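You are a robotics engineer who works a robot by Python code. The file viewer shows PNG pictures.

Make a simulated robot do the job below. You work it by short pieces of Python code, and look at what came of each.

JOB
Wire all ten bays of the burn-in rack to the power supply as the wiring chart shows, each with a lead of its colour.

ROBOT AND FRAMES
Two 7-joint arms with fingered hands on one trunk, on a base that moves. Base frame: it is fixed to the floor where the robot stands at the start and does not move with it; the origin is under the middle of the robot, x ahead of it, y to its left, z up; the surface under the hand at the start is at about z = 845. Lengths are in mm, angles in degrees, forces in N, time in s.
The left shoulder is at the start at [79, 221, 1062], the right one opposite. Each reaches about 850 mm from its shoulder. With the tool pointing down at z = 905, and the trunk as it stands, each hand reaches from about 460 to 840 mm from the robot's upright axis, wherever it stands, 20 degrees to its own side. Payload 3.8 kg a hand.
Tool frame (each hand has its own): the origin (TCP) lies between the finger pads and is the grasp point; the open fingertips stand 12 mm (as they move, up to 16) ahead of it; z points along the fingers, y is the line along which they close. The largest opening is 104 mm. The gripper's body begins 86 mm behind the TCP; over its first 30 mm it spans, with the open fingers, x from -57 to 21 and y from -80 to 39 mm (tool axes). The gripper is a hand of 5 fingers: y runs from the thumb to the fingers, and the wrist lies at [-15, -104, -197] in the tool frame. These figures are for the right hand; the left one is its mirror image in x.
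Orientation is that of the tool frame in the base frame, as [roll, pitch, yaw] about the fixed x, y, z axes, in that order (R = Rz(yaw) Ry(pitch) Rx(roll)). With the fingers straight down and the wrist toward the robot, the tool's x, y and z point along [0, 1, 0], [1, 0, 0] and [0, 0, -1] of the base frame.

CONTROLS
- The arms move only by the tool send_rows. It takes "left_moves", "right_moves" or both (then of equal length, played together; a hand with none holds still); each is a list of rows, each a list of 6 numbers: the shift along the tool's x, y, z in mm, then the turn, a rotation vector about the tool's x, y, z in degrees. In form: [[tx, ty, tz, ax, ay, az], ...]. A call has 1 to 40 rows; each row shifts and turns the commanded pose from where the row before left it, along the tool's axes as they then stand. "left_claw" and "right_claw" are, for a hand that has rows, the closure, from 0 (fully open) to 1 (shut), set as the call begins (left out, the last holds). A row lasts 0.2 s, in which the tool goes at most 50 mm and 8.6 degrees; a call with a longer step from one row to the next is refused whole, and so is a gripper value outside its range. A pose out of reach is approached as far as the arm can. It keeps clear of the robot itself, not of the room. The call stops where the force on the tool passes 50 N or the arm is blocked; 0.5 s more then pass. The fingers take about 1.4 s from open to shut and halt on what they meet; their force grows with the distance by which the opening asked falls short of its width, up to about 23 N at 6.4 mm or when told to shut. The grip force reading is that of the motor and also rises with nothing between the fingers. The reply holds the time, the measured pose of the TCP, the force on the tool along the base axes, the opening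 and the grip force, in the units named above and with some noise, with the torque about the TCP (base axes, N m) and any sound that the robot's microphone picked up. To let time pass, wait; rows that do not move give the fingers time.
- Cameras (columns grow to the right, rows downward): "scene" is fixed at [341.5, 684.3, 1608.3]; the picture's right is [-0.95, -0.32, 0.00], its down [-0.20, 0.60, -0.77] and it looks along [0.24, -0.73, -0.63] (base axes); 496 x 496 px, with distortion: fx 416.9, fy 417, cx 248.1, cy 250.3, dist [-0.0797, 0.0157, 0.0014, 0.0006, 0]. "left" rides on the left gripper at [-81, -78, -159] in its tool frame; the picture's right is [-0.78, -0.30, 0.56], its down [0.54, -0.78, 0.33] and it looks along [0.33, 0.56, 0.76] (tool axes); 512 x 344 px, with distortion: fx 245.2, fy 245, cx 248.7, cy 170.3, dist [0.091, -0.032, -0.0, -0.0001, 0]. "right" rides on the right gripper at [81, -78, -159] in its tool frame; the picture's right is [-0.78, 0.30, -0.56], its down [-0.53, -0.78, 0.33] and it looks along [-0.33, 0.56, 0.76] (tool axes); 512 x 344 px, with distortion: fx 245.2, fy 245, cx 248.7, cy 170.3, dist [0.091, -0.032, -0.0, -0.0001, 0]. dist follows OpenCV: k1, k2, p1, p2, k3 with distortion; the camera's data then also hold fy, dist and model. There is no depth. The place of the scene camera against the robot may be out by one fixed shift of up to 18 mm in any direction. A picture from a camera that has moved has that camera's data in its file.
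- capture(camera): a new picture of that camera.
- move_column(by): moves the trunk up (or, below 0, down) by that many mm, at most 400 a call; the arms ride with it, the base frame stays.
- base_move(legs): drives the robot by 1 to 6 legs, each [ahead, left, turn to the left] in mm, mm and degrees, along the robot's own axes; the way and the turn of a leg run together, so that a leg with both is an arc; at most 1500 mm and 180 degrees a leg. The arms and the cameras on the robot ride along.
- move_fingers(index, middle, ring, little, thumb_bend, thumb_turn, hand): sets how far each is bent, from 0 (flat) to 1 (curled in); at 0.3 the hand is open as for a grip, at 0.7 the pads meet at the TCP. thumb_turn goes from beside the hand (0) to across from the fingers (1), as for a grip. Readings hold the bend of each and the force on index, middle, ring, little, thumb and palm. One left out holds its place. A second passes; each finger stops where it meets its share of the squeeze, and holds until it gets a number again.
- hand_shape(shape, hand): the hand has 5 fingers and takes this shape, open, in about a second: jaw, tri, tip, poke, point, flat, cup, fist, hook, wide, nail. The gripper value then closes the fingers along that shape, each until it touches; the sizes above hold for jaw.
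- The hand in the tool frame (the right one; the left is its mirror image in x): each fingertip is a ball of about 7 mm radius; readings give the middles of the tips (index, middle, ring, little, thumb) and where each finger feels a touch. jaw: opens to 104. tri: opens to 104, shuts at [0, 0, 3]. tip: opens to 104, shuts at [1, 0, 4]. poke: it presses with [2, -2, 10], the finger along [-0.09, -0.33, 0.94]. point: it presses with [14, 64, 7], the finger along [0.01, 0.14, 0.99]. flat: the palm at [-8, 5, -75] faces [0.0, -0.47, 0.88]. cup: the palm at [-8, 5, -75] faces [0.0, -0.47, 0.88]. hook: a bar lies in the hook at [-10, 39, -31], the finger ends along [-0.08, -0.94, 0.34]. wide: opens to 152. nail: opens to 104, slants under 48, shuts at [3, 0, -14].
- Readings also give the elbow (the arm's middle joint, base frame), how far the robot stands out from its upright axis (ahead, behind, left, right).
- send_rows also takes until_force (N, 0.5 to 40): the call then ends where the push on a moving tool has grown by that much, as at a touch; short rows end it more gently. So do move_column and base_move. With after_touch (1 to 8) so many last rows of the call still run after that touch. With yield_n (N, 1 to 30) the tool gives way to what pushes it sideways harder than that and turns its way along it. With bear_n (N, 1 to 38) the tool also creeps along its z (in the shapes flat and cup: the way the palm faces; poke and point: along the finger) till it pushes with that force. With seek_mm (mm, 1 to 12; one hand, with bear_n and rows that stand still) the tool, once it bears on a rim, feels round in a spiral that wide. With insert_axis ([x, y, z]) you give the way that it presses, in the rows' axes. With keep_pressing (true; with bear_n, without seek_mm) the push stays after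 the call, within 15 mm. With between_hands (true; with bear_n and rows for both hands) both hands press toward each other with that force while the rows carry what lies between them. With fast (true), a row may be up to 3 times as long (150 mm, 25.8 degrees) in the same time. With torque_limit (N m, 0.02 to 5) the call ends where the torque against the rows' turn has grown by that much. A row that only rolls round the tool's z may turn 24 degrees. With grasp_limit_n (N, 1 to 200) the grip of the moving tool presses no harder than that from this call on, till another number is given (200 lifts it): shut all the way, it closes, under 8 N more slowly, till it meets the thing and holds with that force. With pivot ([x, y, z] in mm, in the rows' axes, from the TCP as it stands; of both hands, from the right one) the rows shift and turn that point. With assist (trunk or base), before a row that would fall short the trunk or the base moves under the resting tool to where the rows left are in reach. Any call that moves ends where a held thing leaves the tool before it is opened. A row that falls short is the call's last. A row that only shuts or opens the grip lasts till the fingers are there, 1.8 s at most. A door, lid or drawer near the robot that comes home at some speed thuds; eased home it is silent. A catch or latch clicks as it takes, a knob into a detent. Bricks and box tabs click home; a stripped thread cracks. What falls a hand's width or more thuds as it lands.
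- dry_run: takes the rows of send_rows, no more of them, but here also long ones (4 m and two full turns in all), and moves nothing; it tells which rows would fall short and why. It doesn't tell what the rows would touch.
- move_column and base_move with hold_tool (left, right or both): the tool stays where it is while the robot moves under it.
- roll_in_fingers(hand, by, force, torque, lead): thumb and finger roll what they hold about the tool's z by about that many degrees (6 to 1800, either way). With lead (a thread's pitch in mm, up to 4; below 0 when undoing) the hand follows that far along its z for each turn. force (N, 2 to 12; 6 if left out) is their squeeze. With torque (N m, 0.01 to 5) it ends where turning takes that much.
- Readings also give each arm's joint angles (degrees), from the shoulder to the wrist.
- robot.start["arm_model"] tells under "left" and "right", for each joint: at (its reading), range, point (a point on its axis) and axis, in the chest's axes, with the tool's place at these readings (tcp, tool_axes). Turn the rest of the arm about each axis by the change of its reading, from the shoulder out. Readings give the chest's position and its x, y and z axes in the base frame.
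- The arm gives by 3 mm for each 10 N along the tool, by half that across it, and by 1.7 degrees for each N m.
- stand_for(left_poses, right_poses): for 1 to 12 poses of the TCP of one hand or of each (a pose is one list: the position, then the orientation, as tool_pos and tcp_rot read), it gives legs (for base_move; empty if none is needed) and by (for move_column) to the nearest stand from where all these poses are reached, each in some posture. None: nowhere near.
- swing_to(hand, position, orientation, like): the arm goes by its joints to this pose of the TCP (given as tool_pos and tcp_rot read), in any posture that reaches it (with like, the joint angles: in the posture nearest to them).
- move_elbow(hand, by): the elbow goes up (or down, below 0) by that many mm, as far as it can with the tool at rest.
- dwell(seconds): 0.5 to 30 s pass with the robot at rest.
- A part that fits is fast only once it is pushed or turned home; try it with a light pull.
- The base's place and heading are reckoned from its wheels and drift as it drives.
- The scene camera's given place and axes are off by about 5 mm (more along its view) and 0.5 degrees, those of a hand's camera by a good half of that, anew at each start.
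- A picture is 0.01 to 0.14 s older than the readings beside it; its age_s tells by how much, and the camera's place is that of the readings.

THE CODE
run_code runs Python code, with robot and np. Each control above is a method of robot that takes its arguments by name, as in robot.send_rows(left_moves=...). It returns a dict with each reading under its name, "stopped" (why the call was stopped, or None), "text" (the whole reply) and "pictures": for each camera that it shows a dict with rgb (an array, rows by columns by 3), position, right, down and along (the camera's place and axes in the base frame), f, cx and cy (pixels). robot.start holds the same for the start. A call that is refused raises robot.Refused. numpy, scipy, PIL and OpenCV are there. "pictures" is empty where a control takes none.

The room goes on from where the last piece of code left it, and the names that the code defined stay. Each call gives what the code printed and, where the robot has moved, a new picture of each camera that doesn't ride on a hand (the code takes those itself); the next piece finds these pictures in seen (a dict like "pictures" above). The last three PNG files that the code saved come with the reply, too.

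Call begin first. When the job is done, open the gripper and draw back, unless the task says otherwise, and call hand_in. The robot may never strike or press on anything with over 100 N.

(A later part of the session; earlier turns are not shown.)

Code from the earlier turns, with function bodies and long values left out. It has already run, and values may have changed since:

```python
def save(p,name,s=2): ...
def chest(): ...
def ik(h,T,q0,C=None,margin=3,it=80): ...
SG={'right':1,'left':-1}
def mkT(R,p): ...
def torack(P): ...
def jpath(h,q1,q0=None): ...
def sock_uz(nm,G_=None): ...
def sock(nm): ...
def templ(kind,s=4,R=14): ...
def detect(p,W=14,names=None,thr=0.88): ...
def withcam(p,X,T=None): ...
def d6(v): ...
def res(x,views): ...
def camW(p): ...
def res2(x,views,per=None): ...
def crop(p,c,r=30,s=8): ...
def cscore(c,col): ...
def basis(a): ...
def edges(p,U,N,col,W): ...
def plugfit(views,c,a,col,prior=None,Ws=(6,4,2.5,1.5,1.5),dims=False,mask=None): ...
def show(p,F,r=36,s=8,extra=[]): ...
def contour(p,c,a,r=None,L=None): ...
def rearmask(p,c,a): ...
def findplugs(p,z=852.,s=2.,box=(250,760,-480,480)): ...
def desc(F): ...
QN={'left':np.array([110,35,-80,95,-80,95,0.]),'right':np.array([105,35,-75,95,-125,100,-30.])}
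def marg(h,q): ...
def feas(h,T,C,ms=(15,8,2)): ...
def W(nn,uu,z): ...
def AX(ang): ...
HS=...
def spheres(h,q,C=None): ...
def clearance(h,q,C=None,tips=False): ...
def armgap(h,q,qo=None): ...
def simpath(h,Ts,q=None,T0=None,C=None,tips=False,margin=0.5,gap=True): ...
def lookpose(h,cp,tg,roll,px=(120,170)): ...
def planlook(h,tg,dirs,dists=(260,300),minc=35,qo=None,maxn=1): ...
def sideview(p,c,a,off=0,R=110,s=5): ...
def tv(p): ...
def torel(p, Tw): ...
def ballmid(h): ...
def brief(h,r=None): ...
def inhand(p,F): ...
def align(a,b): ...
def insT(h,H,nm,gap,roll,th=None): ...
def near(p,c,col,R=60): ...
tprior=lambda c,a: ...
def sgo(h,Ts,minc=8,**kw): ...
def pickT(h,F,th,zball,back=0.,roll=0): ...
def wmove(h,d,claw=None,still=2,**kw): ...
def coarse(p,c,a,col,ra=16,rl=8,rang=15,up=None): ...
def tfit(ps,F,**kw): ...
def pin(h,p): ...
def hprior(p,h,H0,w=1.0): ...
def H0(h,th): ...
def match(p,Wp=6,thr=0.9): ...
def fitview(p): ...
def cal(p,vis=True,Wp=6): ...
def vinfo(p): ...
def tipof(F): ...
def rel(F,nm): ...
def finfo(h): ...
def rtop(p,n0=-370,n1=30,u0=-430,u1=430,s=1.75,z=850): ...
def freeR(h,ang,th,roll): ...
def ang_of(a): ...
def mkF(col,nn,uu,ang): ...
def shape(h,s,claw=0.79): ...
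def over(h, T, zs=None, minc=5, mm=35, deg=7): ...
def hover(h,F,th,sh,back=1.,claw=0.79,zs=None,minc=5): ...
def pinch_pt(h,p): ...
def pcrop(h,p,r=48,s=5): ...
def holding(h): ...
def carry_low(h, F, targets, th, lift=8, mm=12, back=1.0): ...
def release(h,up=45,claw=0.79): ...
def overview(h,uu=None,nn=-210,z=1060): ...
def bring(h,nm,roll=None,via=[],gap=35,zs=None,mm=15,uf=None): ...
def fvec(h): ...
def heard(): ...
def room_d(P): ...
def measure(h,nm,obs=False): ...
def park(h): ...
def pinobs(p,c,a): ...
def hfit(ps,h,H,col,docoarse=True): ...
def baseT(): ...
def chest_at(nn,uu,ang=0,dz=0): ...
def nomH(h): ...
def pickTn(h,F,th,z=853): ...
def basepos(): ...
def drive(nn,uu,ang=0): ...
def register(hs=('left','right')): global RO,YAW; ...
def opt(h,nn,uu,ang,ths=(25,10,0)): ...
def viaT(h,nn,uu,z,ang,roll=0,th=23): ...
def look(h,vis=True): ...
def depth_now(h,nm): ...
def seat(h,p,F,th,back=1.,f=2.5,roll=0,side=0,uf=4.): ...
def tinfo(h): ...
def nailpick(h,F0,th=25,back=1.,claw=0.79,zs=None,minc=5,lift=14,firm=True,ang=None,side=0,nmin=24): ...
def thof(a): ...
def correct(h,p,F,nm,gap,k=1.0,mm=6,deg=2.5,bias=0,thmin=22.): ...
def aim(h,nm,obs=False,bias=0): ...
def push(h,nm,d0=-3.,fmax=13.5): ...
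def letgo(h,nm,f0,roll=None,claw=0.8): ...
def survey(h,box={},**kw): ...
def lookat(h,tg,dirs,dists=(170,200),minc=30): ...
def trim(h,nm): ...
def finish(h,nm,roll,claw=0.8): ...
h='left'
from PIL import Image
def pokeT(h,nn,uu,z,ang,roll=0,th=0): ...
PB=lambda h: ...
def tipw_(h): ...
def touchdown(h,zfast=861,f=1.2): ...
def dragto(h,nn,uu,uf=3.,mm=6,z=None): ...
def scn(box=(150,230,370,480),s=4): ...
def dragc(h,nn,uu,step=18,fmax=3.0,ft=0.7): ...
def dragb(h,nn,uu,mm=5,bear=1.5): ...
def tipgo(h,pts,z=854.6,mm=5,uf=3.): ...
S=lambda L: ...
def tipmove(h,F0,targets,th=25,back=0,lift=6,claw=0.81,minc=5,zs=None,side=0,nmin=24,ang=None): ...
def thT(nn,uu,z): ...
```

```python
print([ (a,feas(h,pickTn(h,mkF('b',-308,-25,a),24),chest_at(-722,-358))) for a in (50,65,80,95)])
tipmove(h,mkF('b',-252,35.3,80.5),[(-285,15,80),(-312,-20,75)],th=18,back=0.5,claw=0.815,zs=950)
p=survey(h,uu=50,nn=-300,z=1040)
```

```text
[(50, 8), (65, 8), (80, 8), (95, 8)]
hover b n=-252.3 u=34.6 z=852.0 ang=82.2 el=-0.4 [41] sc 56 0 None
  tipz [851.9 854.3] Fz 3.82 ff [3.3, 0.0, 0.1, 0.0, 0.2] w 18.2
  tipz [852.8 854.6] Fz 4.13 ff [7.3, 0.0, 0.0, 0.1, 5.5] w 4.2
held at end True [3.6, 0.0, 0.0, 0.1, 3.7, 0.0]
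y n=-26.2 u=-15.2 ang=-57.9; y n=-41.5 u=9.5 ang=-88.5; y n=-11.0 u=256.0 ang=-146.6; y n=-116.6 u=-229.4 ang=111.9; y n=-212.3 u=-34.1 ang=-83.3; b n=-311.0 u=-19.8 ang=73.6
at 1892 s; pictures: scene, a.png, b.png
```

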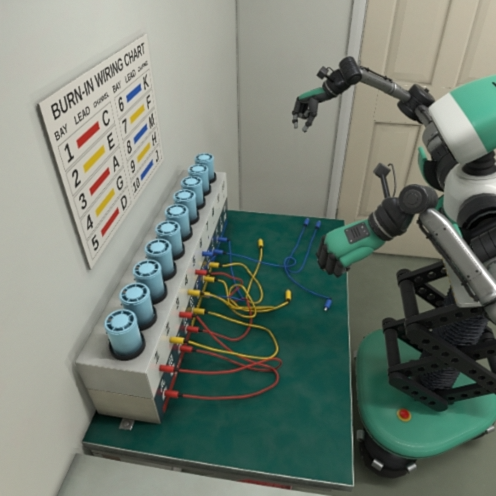

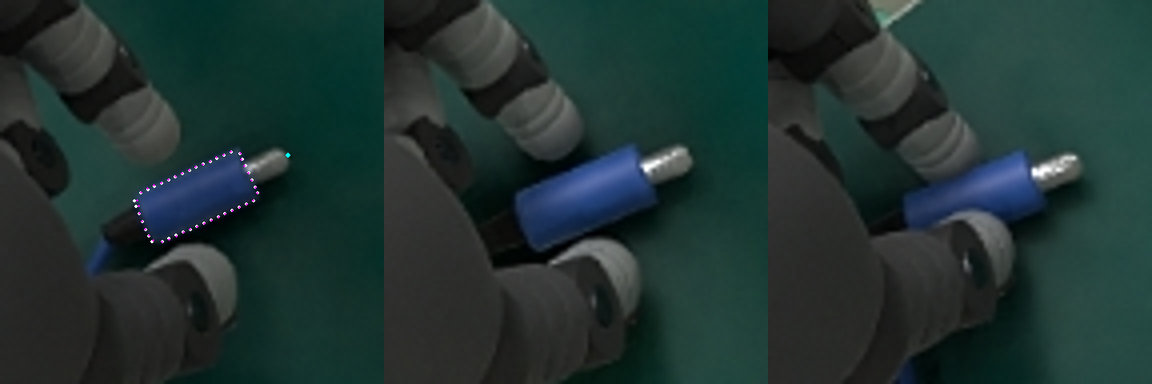

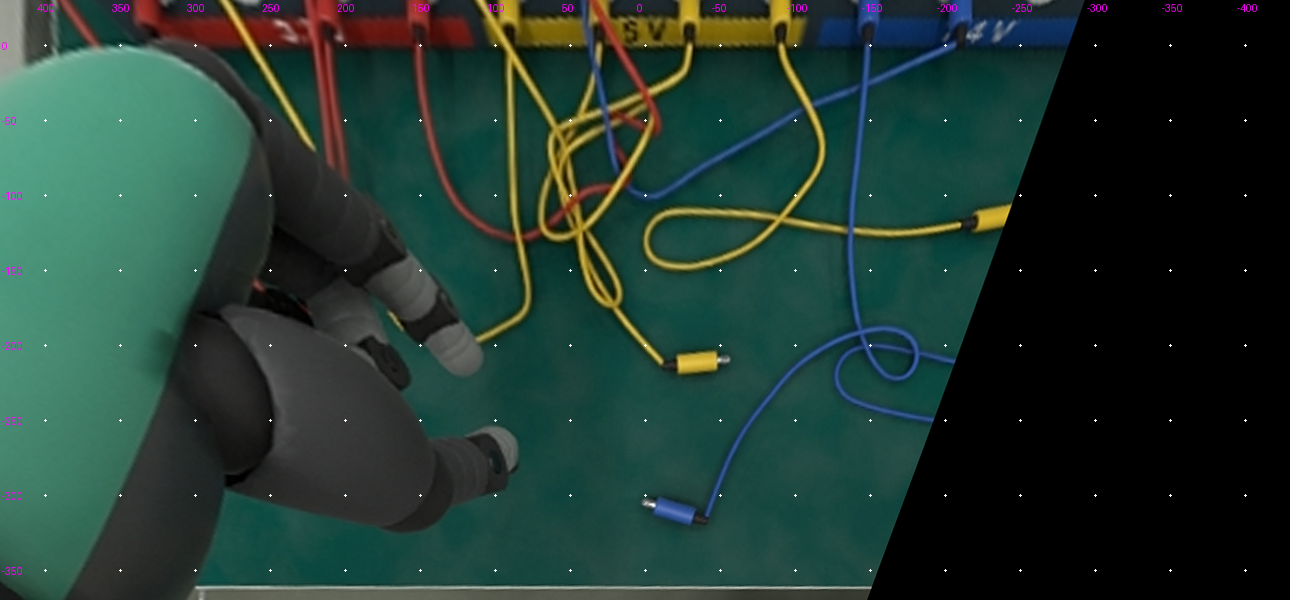

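```python
print(opt(h,-212,-34,-84))
T=mkT(freeR(h,0,22,0),W(-230,0,1010)); sgo(h,T)
H=nailpick(h,mkF('y',-212.3,-33.7,-84.5),th=24,back=1.5,zs=950)
```

```text
[15, 15, 15]
hover y n=-213.9 u=-34.4 z=852.2 ang=-84.9 el=-0.1 [41] sc 62 2 [-0.44  0.04 -0.77 -0.1  -0.01  0.02]
  tipz [852.5 853.5] Fz 2.01 ff [0.4, 0.0, 0.0, 0.0, 1.2] w 22.9
  tipz [852.8 853.4] Fz 1.97 ff [4.6, 0.1, 0.0, 0.0, 4.0] w 6.3
  tipz [865.5 866.4] Fz -0.27 ff [8.6, 0.1, 0.1, 0.0, 8.7] w 5.2
in hand [ -2.87  -2.61 -12.57] th 23.1 yaw -3.7 [38]
at 1914 s; pictures: scene, a.png
```

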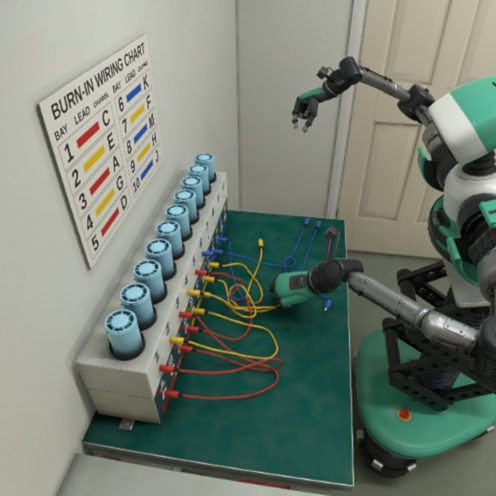

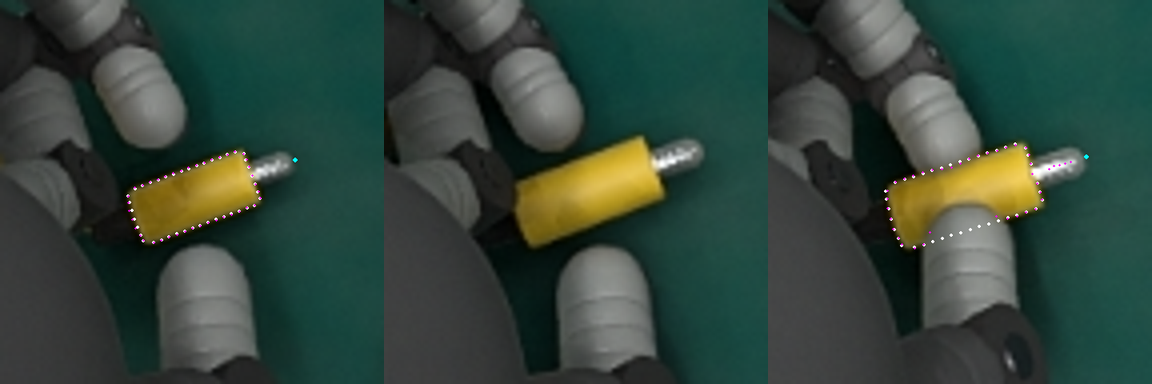

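```python
bring(h,'7',roll=-5,via=[viaT(h,-205,-125,925,-80),viaT(h,-150,-120,965,-35)],zs=885,uf=3.0)
aim(h,'7')
```

```text
plan clearance 16.155435308126968 [ 120.7     8.46 -109.39   51.88 -103.98   96.44  -39.06]
meas 7 [-32.09   1.47  -0.61   1.75   0.28] [33] lm 8 [-0.61  2.05  0.77 -0.07 -0.11 -0.22] H [ -2.53  -1.99 -11.07] [-0.92 -0.04  0.39]
meas 7 [-14.19   1.23  -0.64   0.38  -0.1 ] [31] lm 6 [-1.79  1.69  0.97  0.05  0.01 -0.03] H [ -2.7   -2.23 -11.43] [-0.92 -0.03  0.39]
pinch off axis [ 0.03 -0.17  0.04]
at 1930 s; pictures: scene, b.png
```

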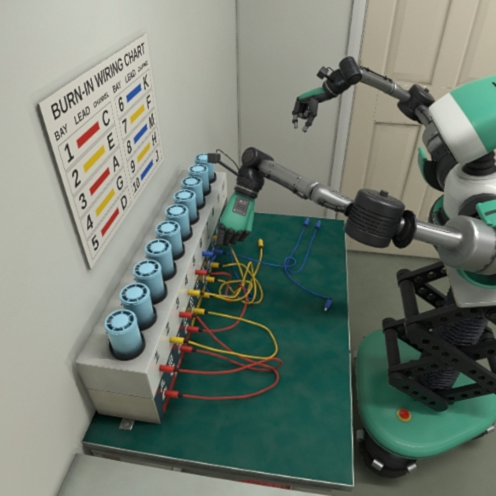

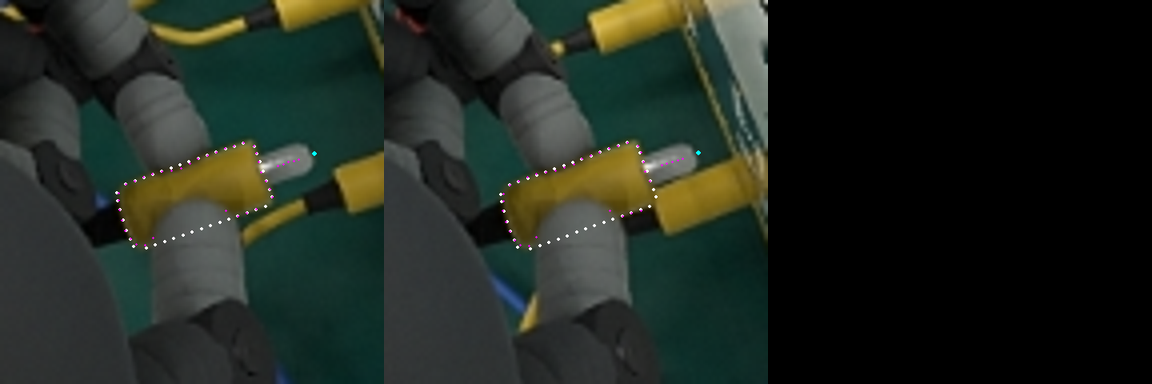

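```python
finish(h,'7',-5,claw=0.8)
p=survey(h,uu=-80,nn=-260,z=1060)
```

```text
last look [-1.18  0.06 -0.39 -0.19  0.  ] [28] tip moved in hand by -0.1
clearance at the end 15.6
-1.5:-0.1 0.0:-0.1 1.5:0.9 3.0:1.8 4.5:2.8 6.0:3.9 7.5:6.4 [seen [ 5.76  1.95 -0.99  1.34  1.54] n30] 9.0:8.1 10.5:8.7 12.0:7.7 13.5:8.2snap(0.8,-1.9) 15.0:8.9 16.5:12.7
snap True
relax/pull -7.9 -3.2 -2.0 -1.3 0.8
seated 7 [10.22  0.08  0.59  1.27  1.75] [34] 10
y n=-116.3 u=-231.6 ang=-76.8; y n=-112.4 u=-10.8 ang=-60.6; b n=-310.7 u=-18.6 ang=73.9
at 1958 s; pictures: scene, c.png, b.png
```

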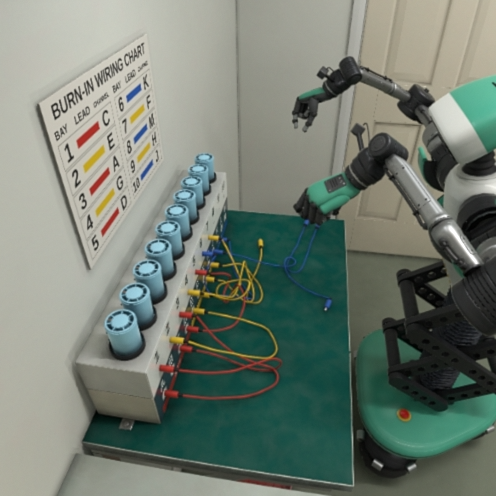

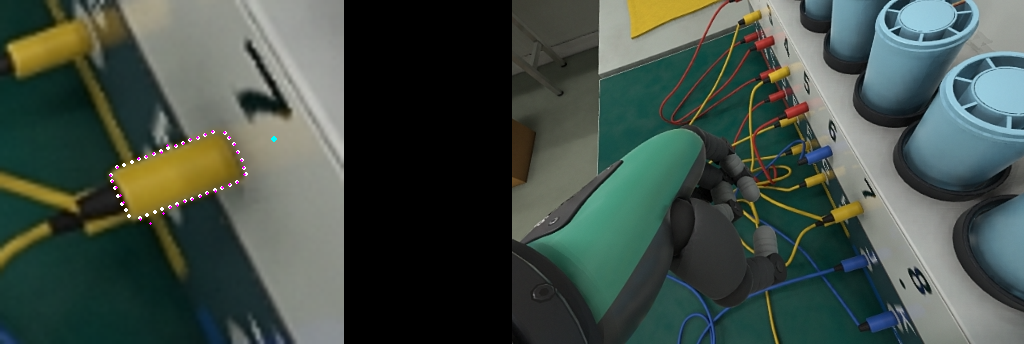

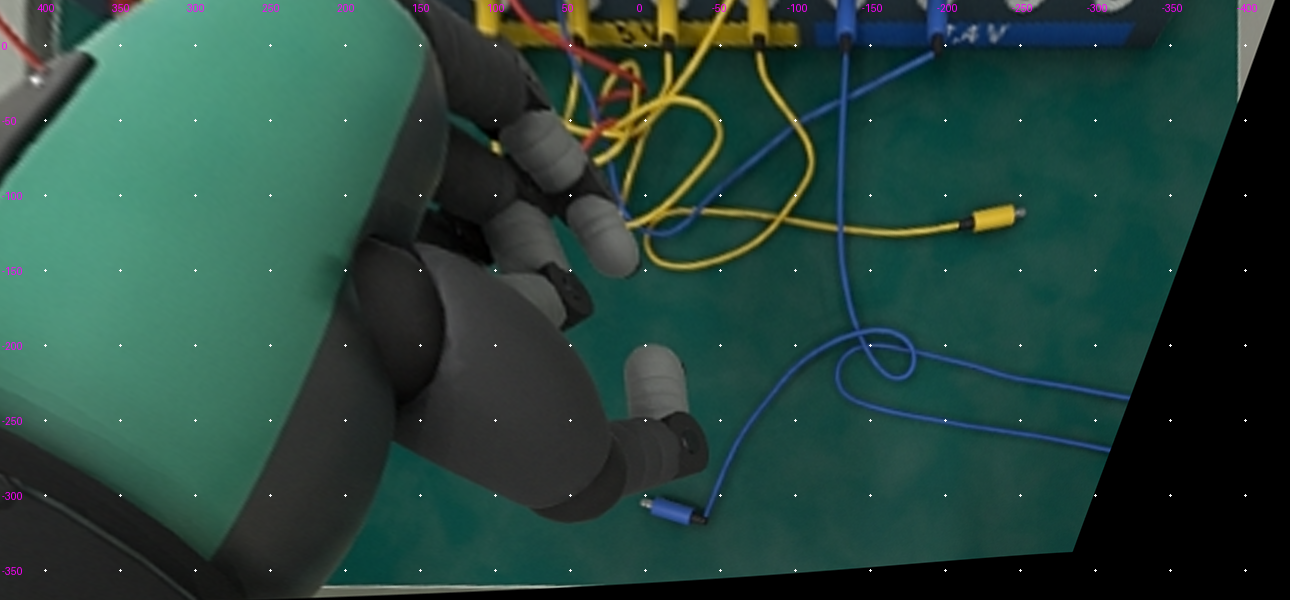

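```python
drive(-722,-372)
ps=register(('left',)); print(basepos())
print(HS)
for roll in (0,-5,-10,-15):
    T=insT(h,H0(h,23),'M',-14,roll); S=HS.copy(); S[:,0]*=SG[h]; P=torack(S[:,:3]@T[:3,:3].T+T[:3,3])
    d=np.sqrt((P[:,0]-np.clip(P[:,0],-45,0))**2+(P[:,1]+227.5)**2+(P[:,2]-963.3)**2)-S[:,3]-6
    m=feas(h,T,chest()); q,ok=ik(h,T,QN[h],chest(),max(m,1),it=50)
    print(roll,'gap to plug 9: %.1f'%d.min(),'reach',m,'clear %.0f'%clearance(h,q))
p=survey(h,uu=-230,nn=-280,z=1050)
```

```text
drive [[0.0, -137.4, 0.0]] None [] [-724.9 -372.1    0. ]
register [23] [-2.95  0.76 -0.14] med res 0.05
register [23] [ 0.02  0.01 -0.01] med res 0.06
register [23] [-0.02 -0.01  0.01] med res 0.06
(np.float64(-721.2378052167285), np.float64(-374.650433506643), np.float64(0.15620524093771093))
[[  86.  -86. -170.   18.]
 [  45.  -85. -168.   14.]
 [ -15. -104. -197.   42.]
 [ -15.  -70. -150.   45.]
 [ -15.  -40. -115.   42.]
 [ -15.   -5.  -85.   40.]
 [ -15.   15.  -65.   30.]
 [   0.  -35.  -45.   20.]
 [   0.    0.    0.   18.]
 [   0.   25.  -25.   15.]]
0 gap to plug 9: 27.7 reach 15 clear 14
-5 gap to plug 9: 24.4 reach 15 clear 14
-10 gap to plug 9: 19.6 reach 15 clear 14
-15 gap to plug 9: 15.0 reach 15 clear 14
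y n=-33.6 u=-72.4 ang=39.4; y n=-116.5 u=-230.5 ang=-79.6; b n=-242.4 u=-356.7 ang=-101.1; b n=-278.2 u=-348.3 ang=-101.2; b n=-310.4 u=-17.4 ang=73.9
at 1962 s; pictures: scene, b.png
```

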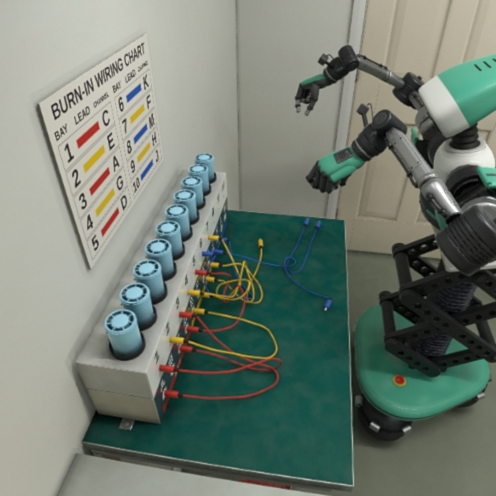

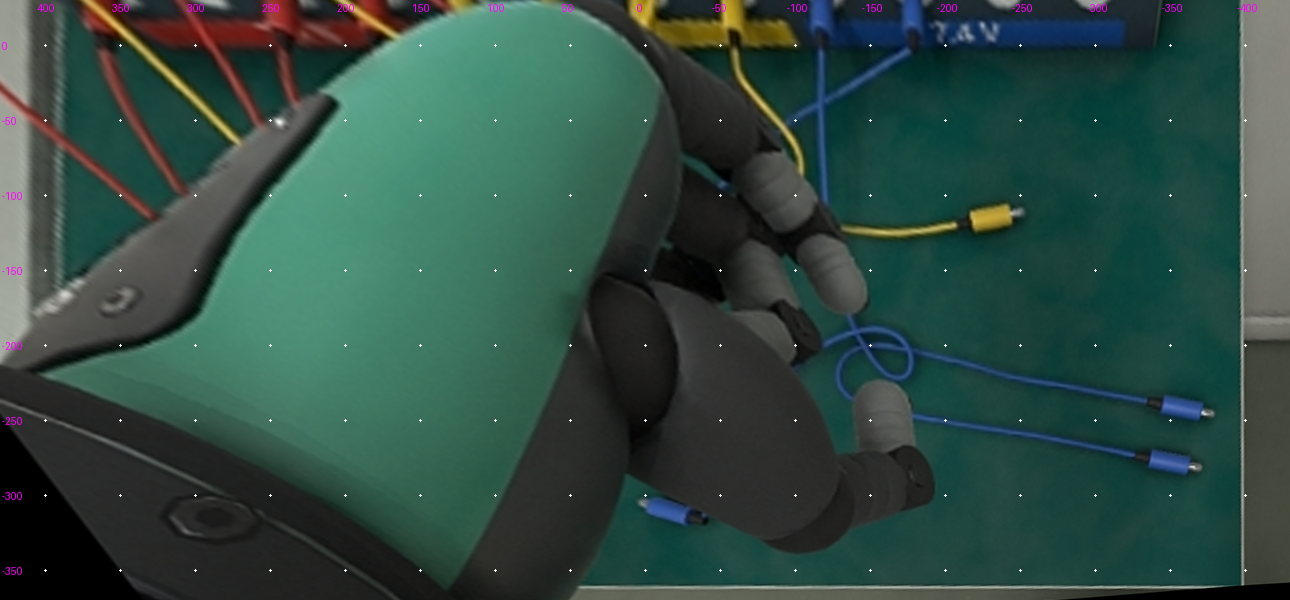

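```python
print(opt(h,-116,-231,-77))
T=mkT(freeR(h,0,22,0),W(-200,-210,1010)); sgo(h,T)
H=nailpick(h,mkF('y',-116.3,-231.3,-77),th=24,back=1.5,zs=950)
```

```text
[15, 15, 15]
hover y n=-116.2 u=-231.0 z=852.1 ang=-78.9 el=0.0 [42] sc 60 8 [ 0.5  -1.88 -0.56  0.04 -0.04  0.04]
  tipz [853.2 854.6] Fz 2.79 ff [4.1, 0.1, 0.0, 0.0, 0.2] w 22.1
  tipz [852.3 854.4] Fz 4.58 ff [4.3, 0.0, 0.0, 0.1, 2.2] w 9.2
  tipz [865.8 867.4] Fz 0.16 ff [8.7, 0.0, 0.0, 0.0, 8.9] w 4.9
in hand [ -1.53  -2.37 -12.66] th 24.1 yaw -3.3 [36]
at 1982 s; pictures: scene, a.png
```

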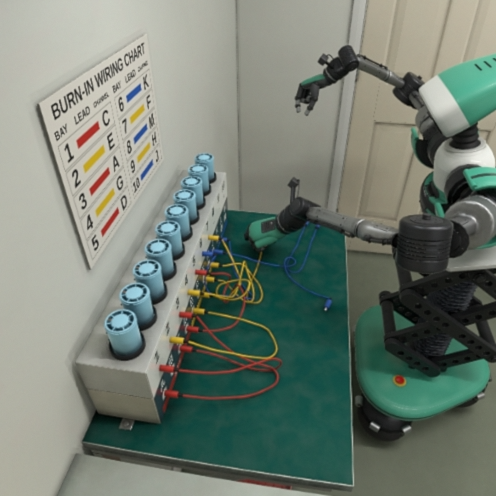

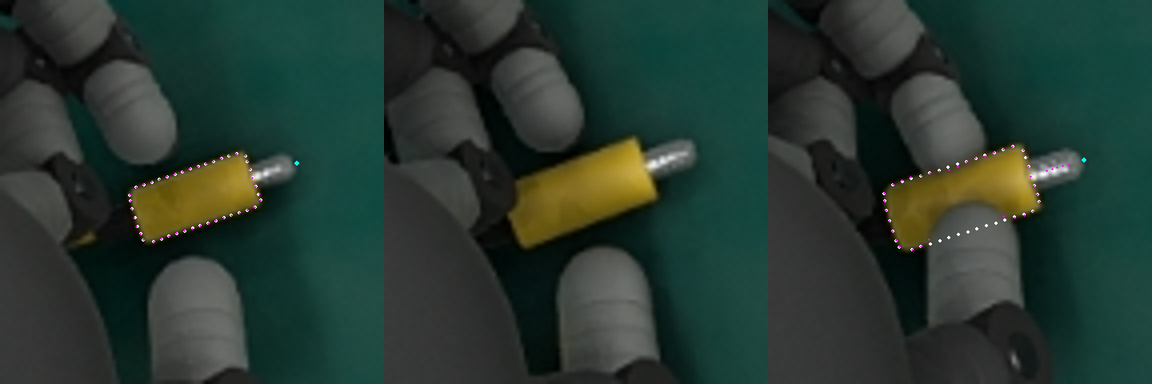

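```python
bring(h,'9',roll=-5,via=[viaT(h,-115,-275,915,-70),viaT(h,-100,-245,960,-25)],zs=885,uf=3.0)
aim(h,'9')
```

```text
plan clearance 15.87319886465739 [ 123.99    9.84 -115.37   55.5   -99.22   93.11  -37.12]
meas 9 [-37.05   1.44  -0.67   0.72   1.44] [34] lm 13 [ 0.59  1.11 -0.58  0.03  0.08  0.03] H [ -2.36  -2.31 -12.2 ] [-0.92 -0.04  0.39]
meas 9 [-12.29   0.75   0.12   3.28   0.2 ] [32] lm 6 [ 0.78  0.94 -1.43 -0.18  0.05  0.01] H [ -2.73  -2.48 -12.11] [-0.93  0.01  0.38]
meas 9 [-13.57   0.71   0.18   0.25  -0.4 ] [31] lm 11 [ 2.62  2.1   0.   -0.03  0.11  0.08] H [ -2.91  -2.68 -12.46] [-0.92  0.01  0.39]
pinch off axis [ 0.02 -0.11  0.17]
at 1996 s; pictures: scene, b.png
```

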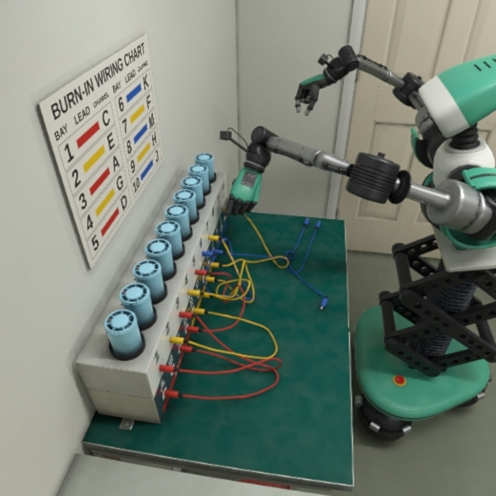

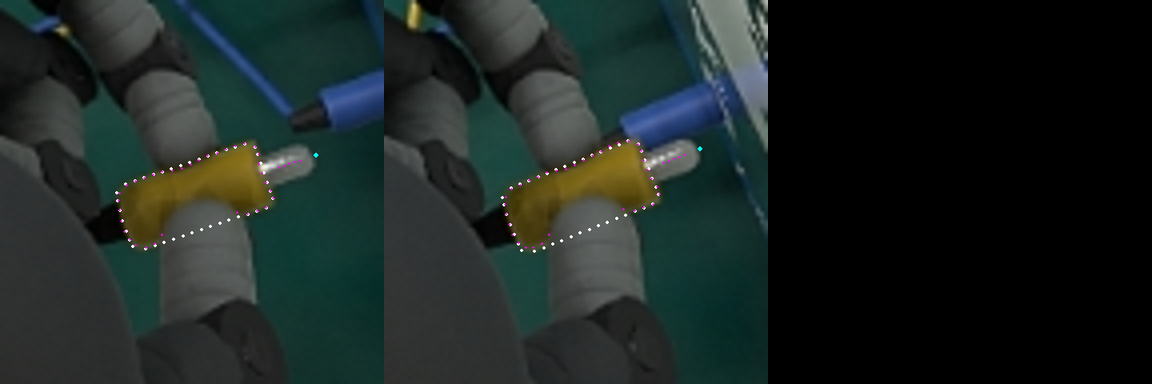

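```python
finish(h,'9',-5,claw=0.8)
p=survey(h,uu=-170,nn=-280,z=1070)
```

```text
last look [-3.43  0.86 -1.92  0.1  -0.42] [31] tip moved in hand by -0.0
clearance at the end 12.8
-1.5:0.5 0.0:0.4 1.5:1.1 3.0:2.0(1.2,-1.2) 4.5:2.5 6.0:3.0 7.5:5.5 [seen [ 3.51  0.27 -2.58  0.08  3.84] n32] 9.0:7.7 10.5:8.8 12.0:9.8 13.5:8.2snap 15.0:8.4 16.5:11.7 18.0:13.4
snap True
relax/pull -10.1 -4.9 -4.1 -2.1 -1.5 -2.0 0.6 -0.3 1.1
seated 9 [9.93 0.18 0.55 1.21 1.61] [41] 13
y n=-30.9 u=-81.0 ang=50.8; b n=-242.6 u=-357.3 ang=-101.7; b n=-278.5 u=-349.0 ang=-101.8
at 2033 s; pictures: scene, c.png, b.png
```

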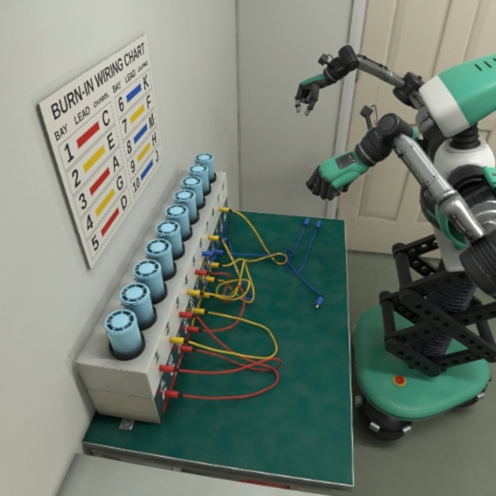

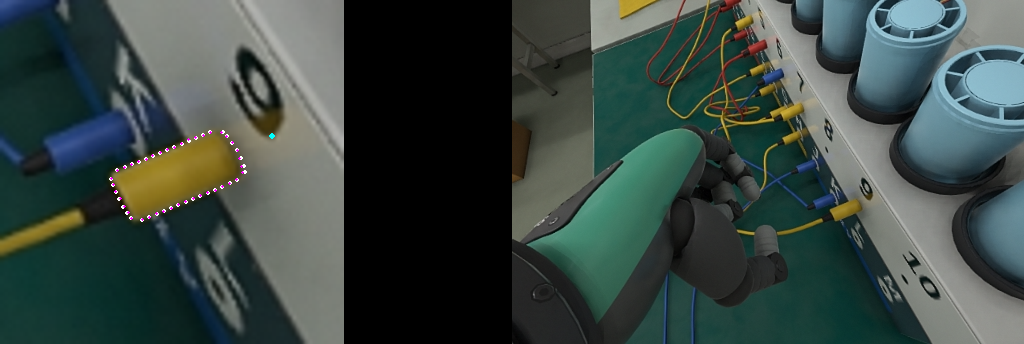

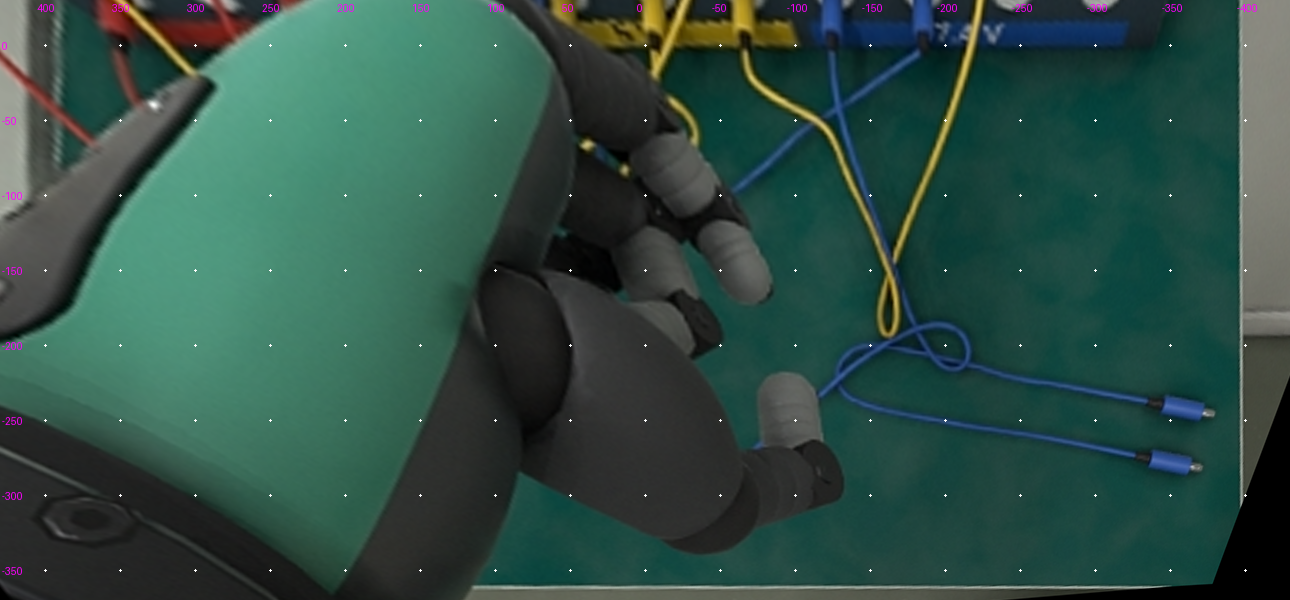

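```python
print(opt(h,-242,-357,-101),opt(h,-185,-350,-75))
T=mkT(freeR(h,-10,22,0),W(-240,-280,1020)); sgo(h,T)
tipmove(h,mkF('b',-242.5,-357,-101.7),[(-210,-355,-88),(-178,-348,-72)],th=20,back=0.5,claw=0.82,zs=950)
wmove(h,[0,0,25],N=1,still=0); p=look(h); rtop(p,-340,-60,-420,-120,s=3).save('b.png'); print([desc(F) for F in findplugs(p)])
```

```text
[15, 15, 15] [15, 15, 15]
hover b n=-242.2 u=-356.3 z=852.0 ang=-101.1 el=-0.3 [42] sc 60 5 [ 0.2  -0.79 -0.42 -0.05  0.01 -0.07]
  tipz [854.2 854.9] Fz 2.83 ff [2.4, 0.1, 0.0, 0.0, 0.6] w 18.5
  tipz [854.3 854.9] Fz 3.55 ff [5.7, 0.0, 0.0, 0.0, 6.9] w 5.9
held at end True [2.7, 0.1, 0.0, 0.0, 2.8, 0.0]
[]
at 2059 s; pictures: scene, a.png, b.png
```

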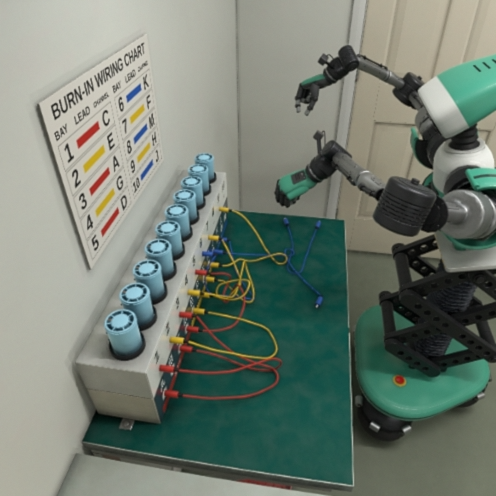

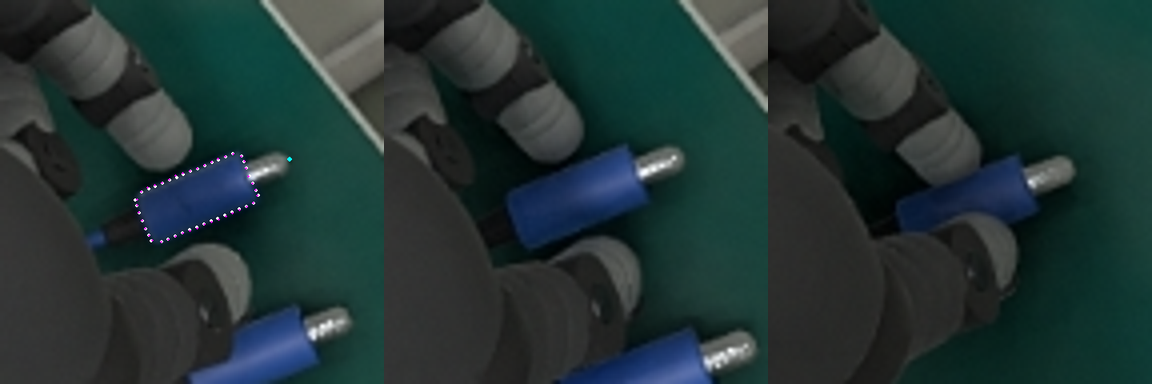

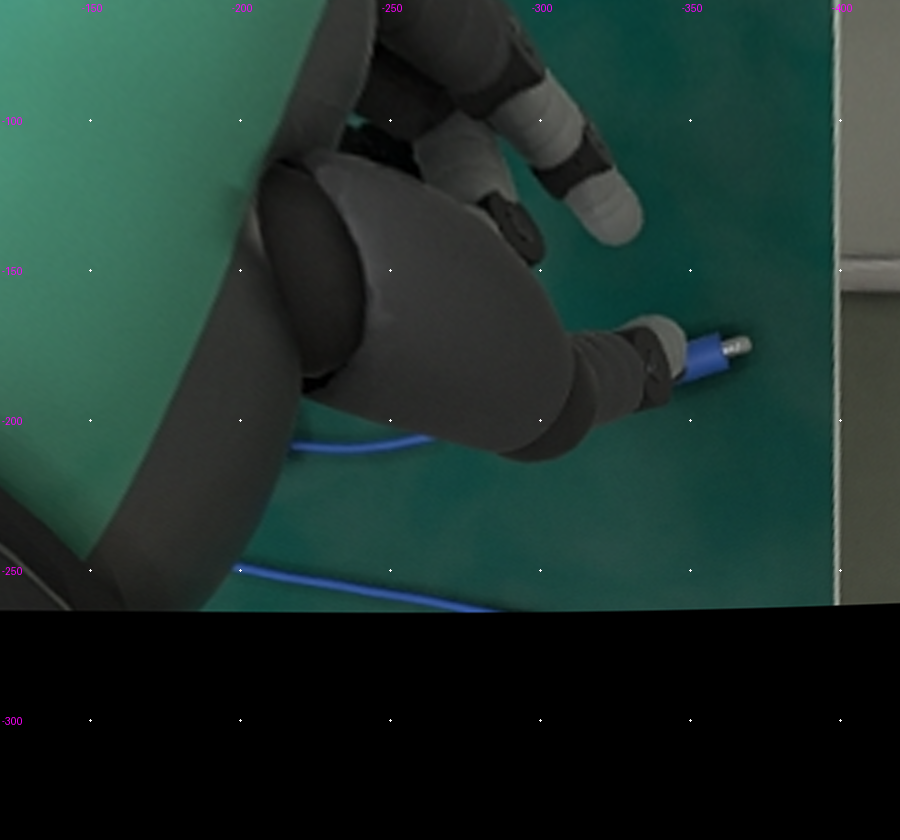

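```python
H=nailpick(h,mkF('b',-180,-348,-76),th=24,back=1.5,zs=915)
```

```text
hover b n=-180.6 u=-348.7 z=852.1 ang=-72.3 el=0.1 [42] sc 60 7 [ 0.62 -0.64 -0.96 -0.02  0.04 -0.07]
  tipz [852.6 853.2] Fz 3.76 ff [0.7, 0.0, 0.0, 0.1, 2.3] w 22.1
  tipz [852.9 854.4] Fz 3.13 ff [2.5, 0.0, 0.0, 0.0, 2.3] w 10.2
  tipz [865.9 867.6] Fz -0.08 ff [8.6, 0.0, 0.0, 0.1, 8.9] w 4.6
in hand [ -4.76  -2.68 -10.98] th 22.6 yaw -0.9 [36]
at 2078 s; pictures: scene, a.png
```

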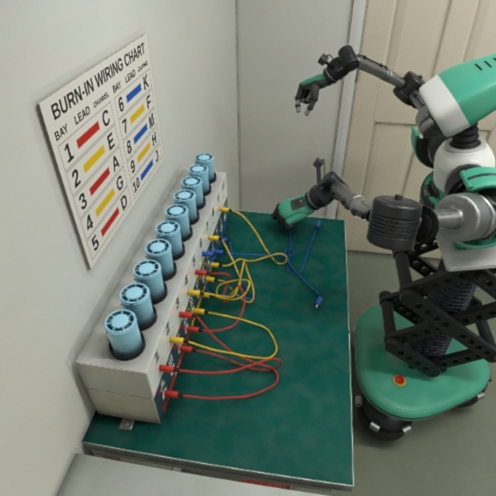

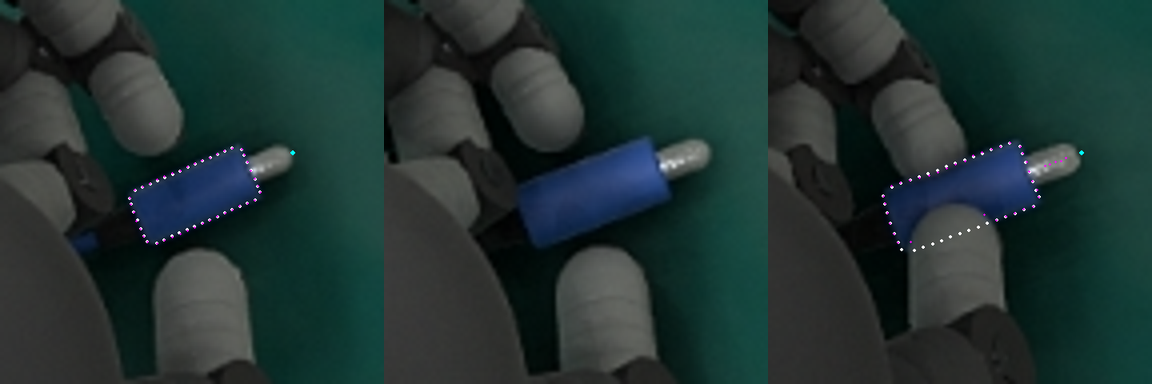

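```python
bring(h,'M',roll=0,via=[viaT(h,-140,-330,895,-35),viaT(h,-95,-303,892,-5)],zs=880,uf=3.0)
aim(h,'M')
save(look(h),'c.png',2)
```

```text
plan clearance 17.78085870069699 [ 111.7    -2.11 -110.84   44.99 -109.59   95.09  -36.02]
meas M [-35.67   0.24   0.48   0.45   0.63] [35] lm 6 [ 1.22  0.92 -2.   -0.04  0.01  0.03] H [ -5.39  -2.89 -10.37] [-0.93 -0.01  0.38]
meas M [-15.18   0.23   0.43   1.08   0.56] [35] lm 6 [ 0.97 -0.54 -1.46  0.04 -0.1   0.05] H [ -5.6   -3.1  -10.68] [-0.93  0.01  0.37]
pinch off axis [ 0.07 -0.46 -0.25]
at 2089 s; pictures: scene, b.png, c.png
```

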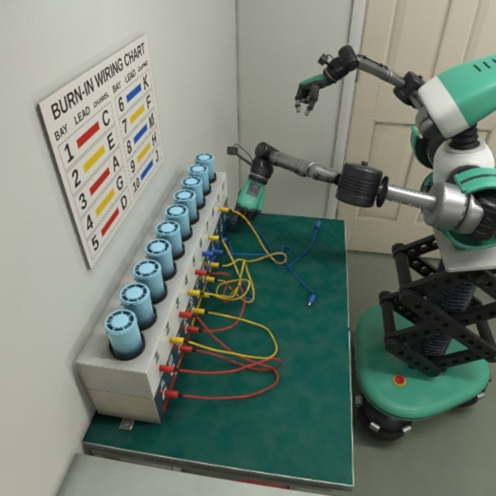

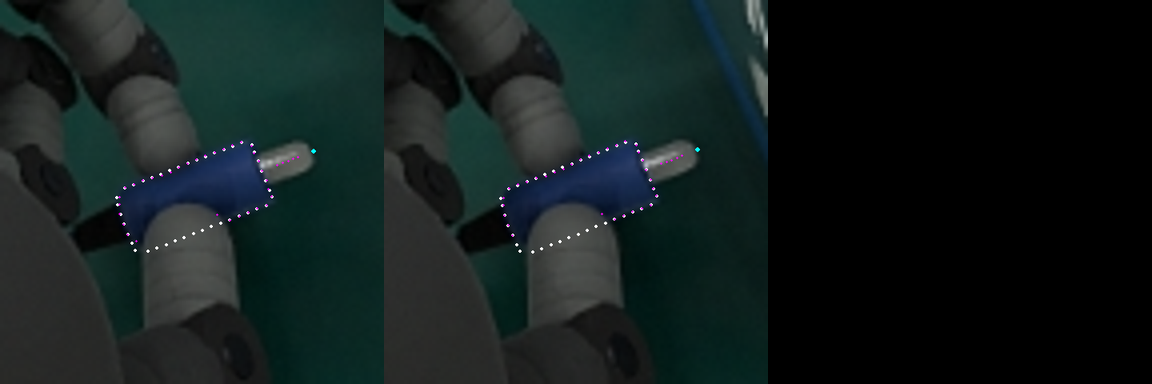

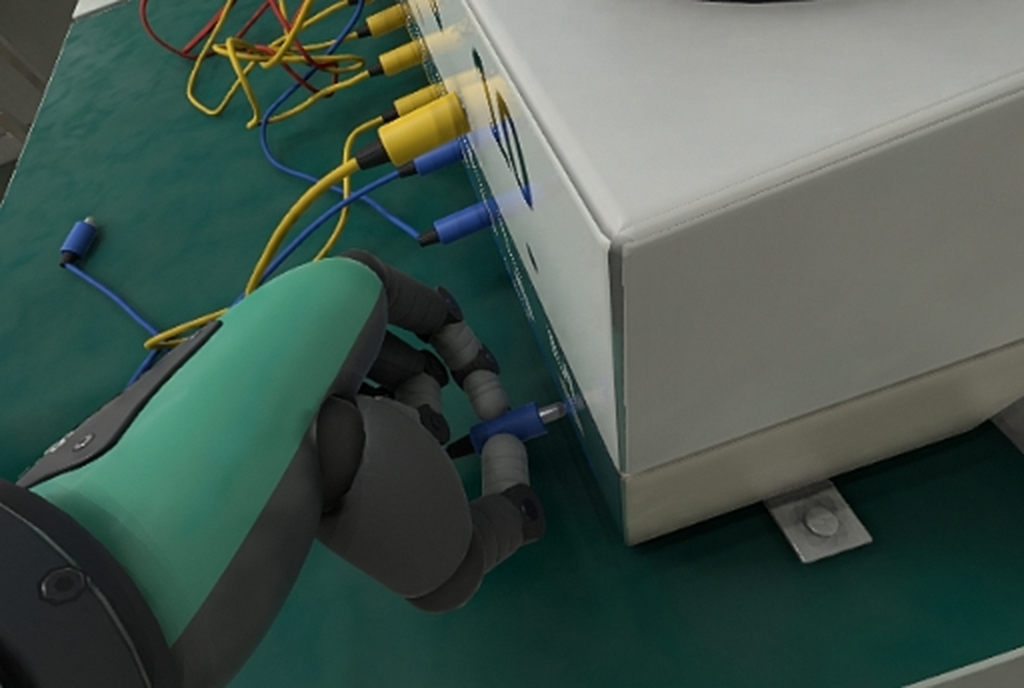

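```python
finish(h,'M',0,claw=0.81)
p=survey(h,uu=-120,nn=-290,z=1080)
```

```text
last look [-2.31 -0.82  1.06  1.14  0.62] [35] tip moved in hand by -0.1
clearance at the end 15.1
-1.5:-0.6 0.0:0.4 1.5:2.0 3.0:3.4(-2.0,-0.4) 4.5:4.6(-2.1,-1.3) [seen [ 4.48 -1.56 -0.29  2.22  1.07] n32] 6.0:5.5(-2.0,-0.7) 7.5:6.6 9.0:8.6 10.5:8.2 12.0:7.5snap 13.5:8.9 15.0:12.8
snap True
relax/pull -8.6 -5.4 -0.5 0.2 2.3
seated M [ 9.47 -0.28  1.43 -0.11  3.88] [33] 9
y n=-35.8 u=-93.8 ang=57.7; y n=-92.7 u=-23.2 ang=139.6; b n=-278.2 u=-349.1 ang=-100.2
at 2118 s; pictures: scene, c.png, b.png
```

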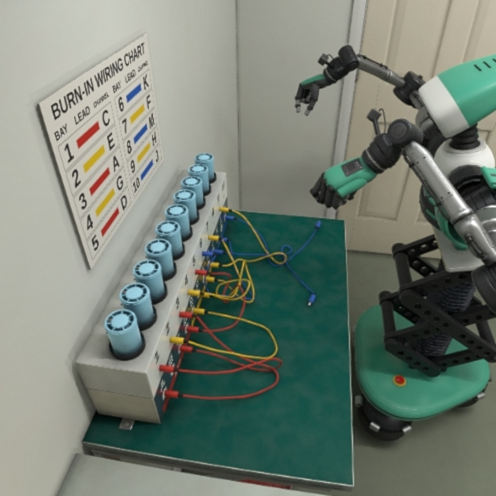

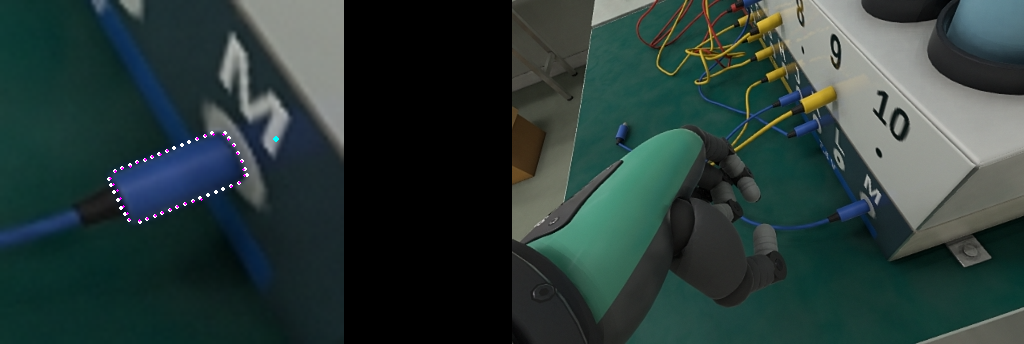

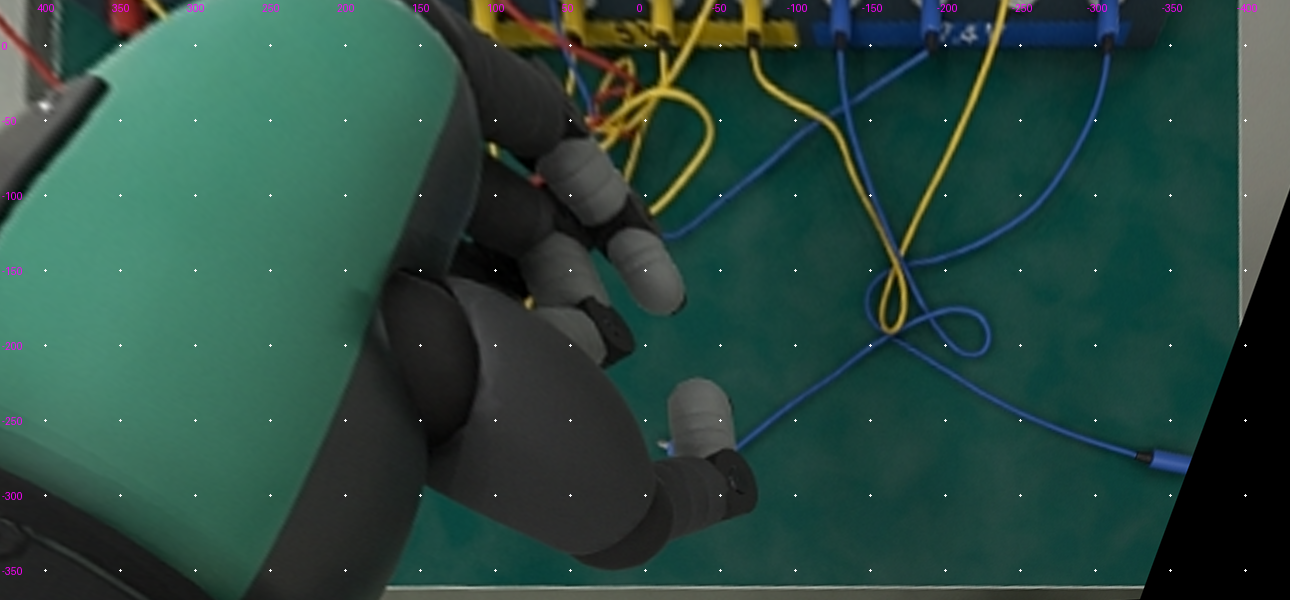

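```python
p=survey(h,uu=0,nn=-290,z=1050)
im=Image.fromarray(p['rgb']).crop((270,90,512,320)); im.resize((im.width*5,im.height*5),Image.BICUBIC).save('c.png')
```

```text
y n=-18.7 u=13.9 ang=140.6; y n=-48.7 u=38.7 ang=66.4; b n=-271.4 u=-30.8 ang=74.8
at 2120 s; pictures: scene, b.png, c.png
```

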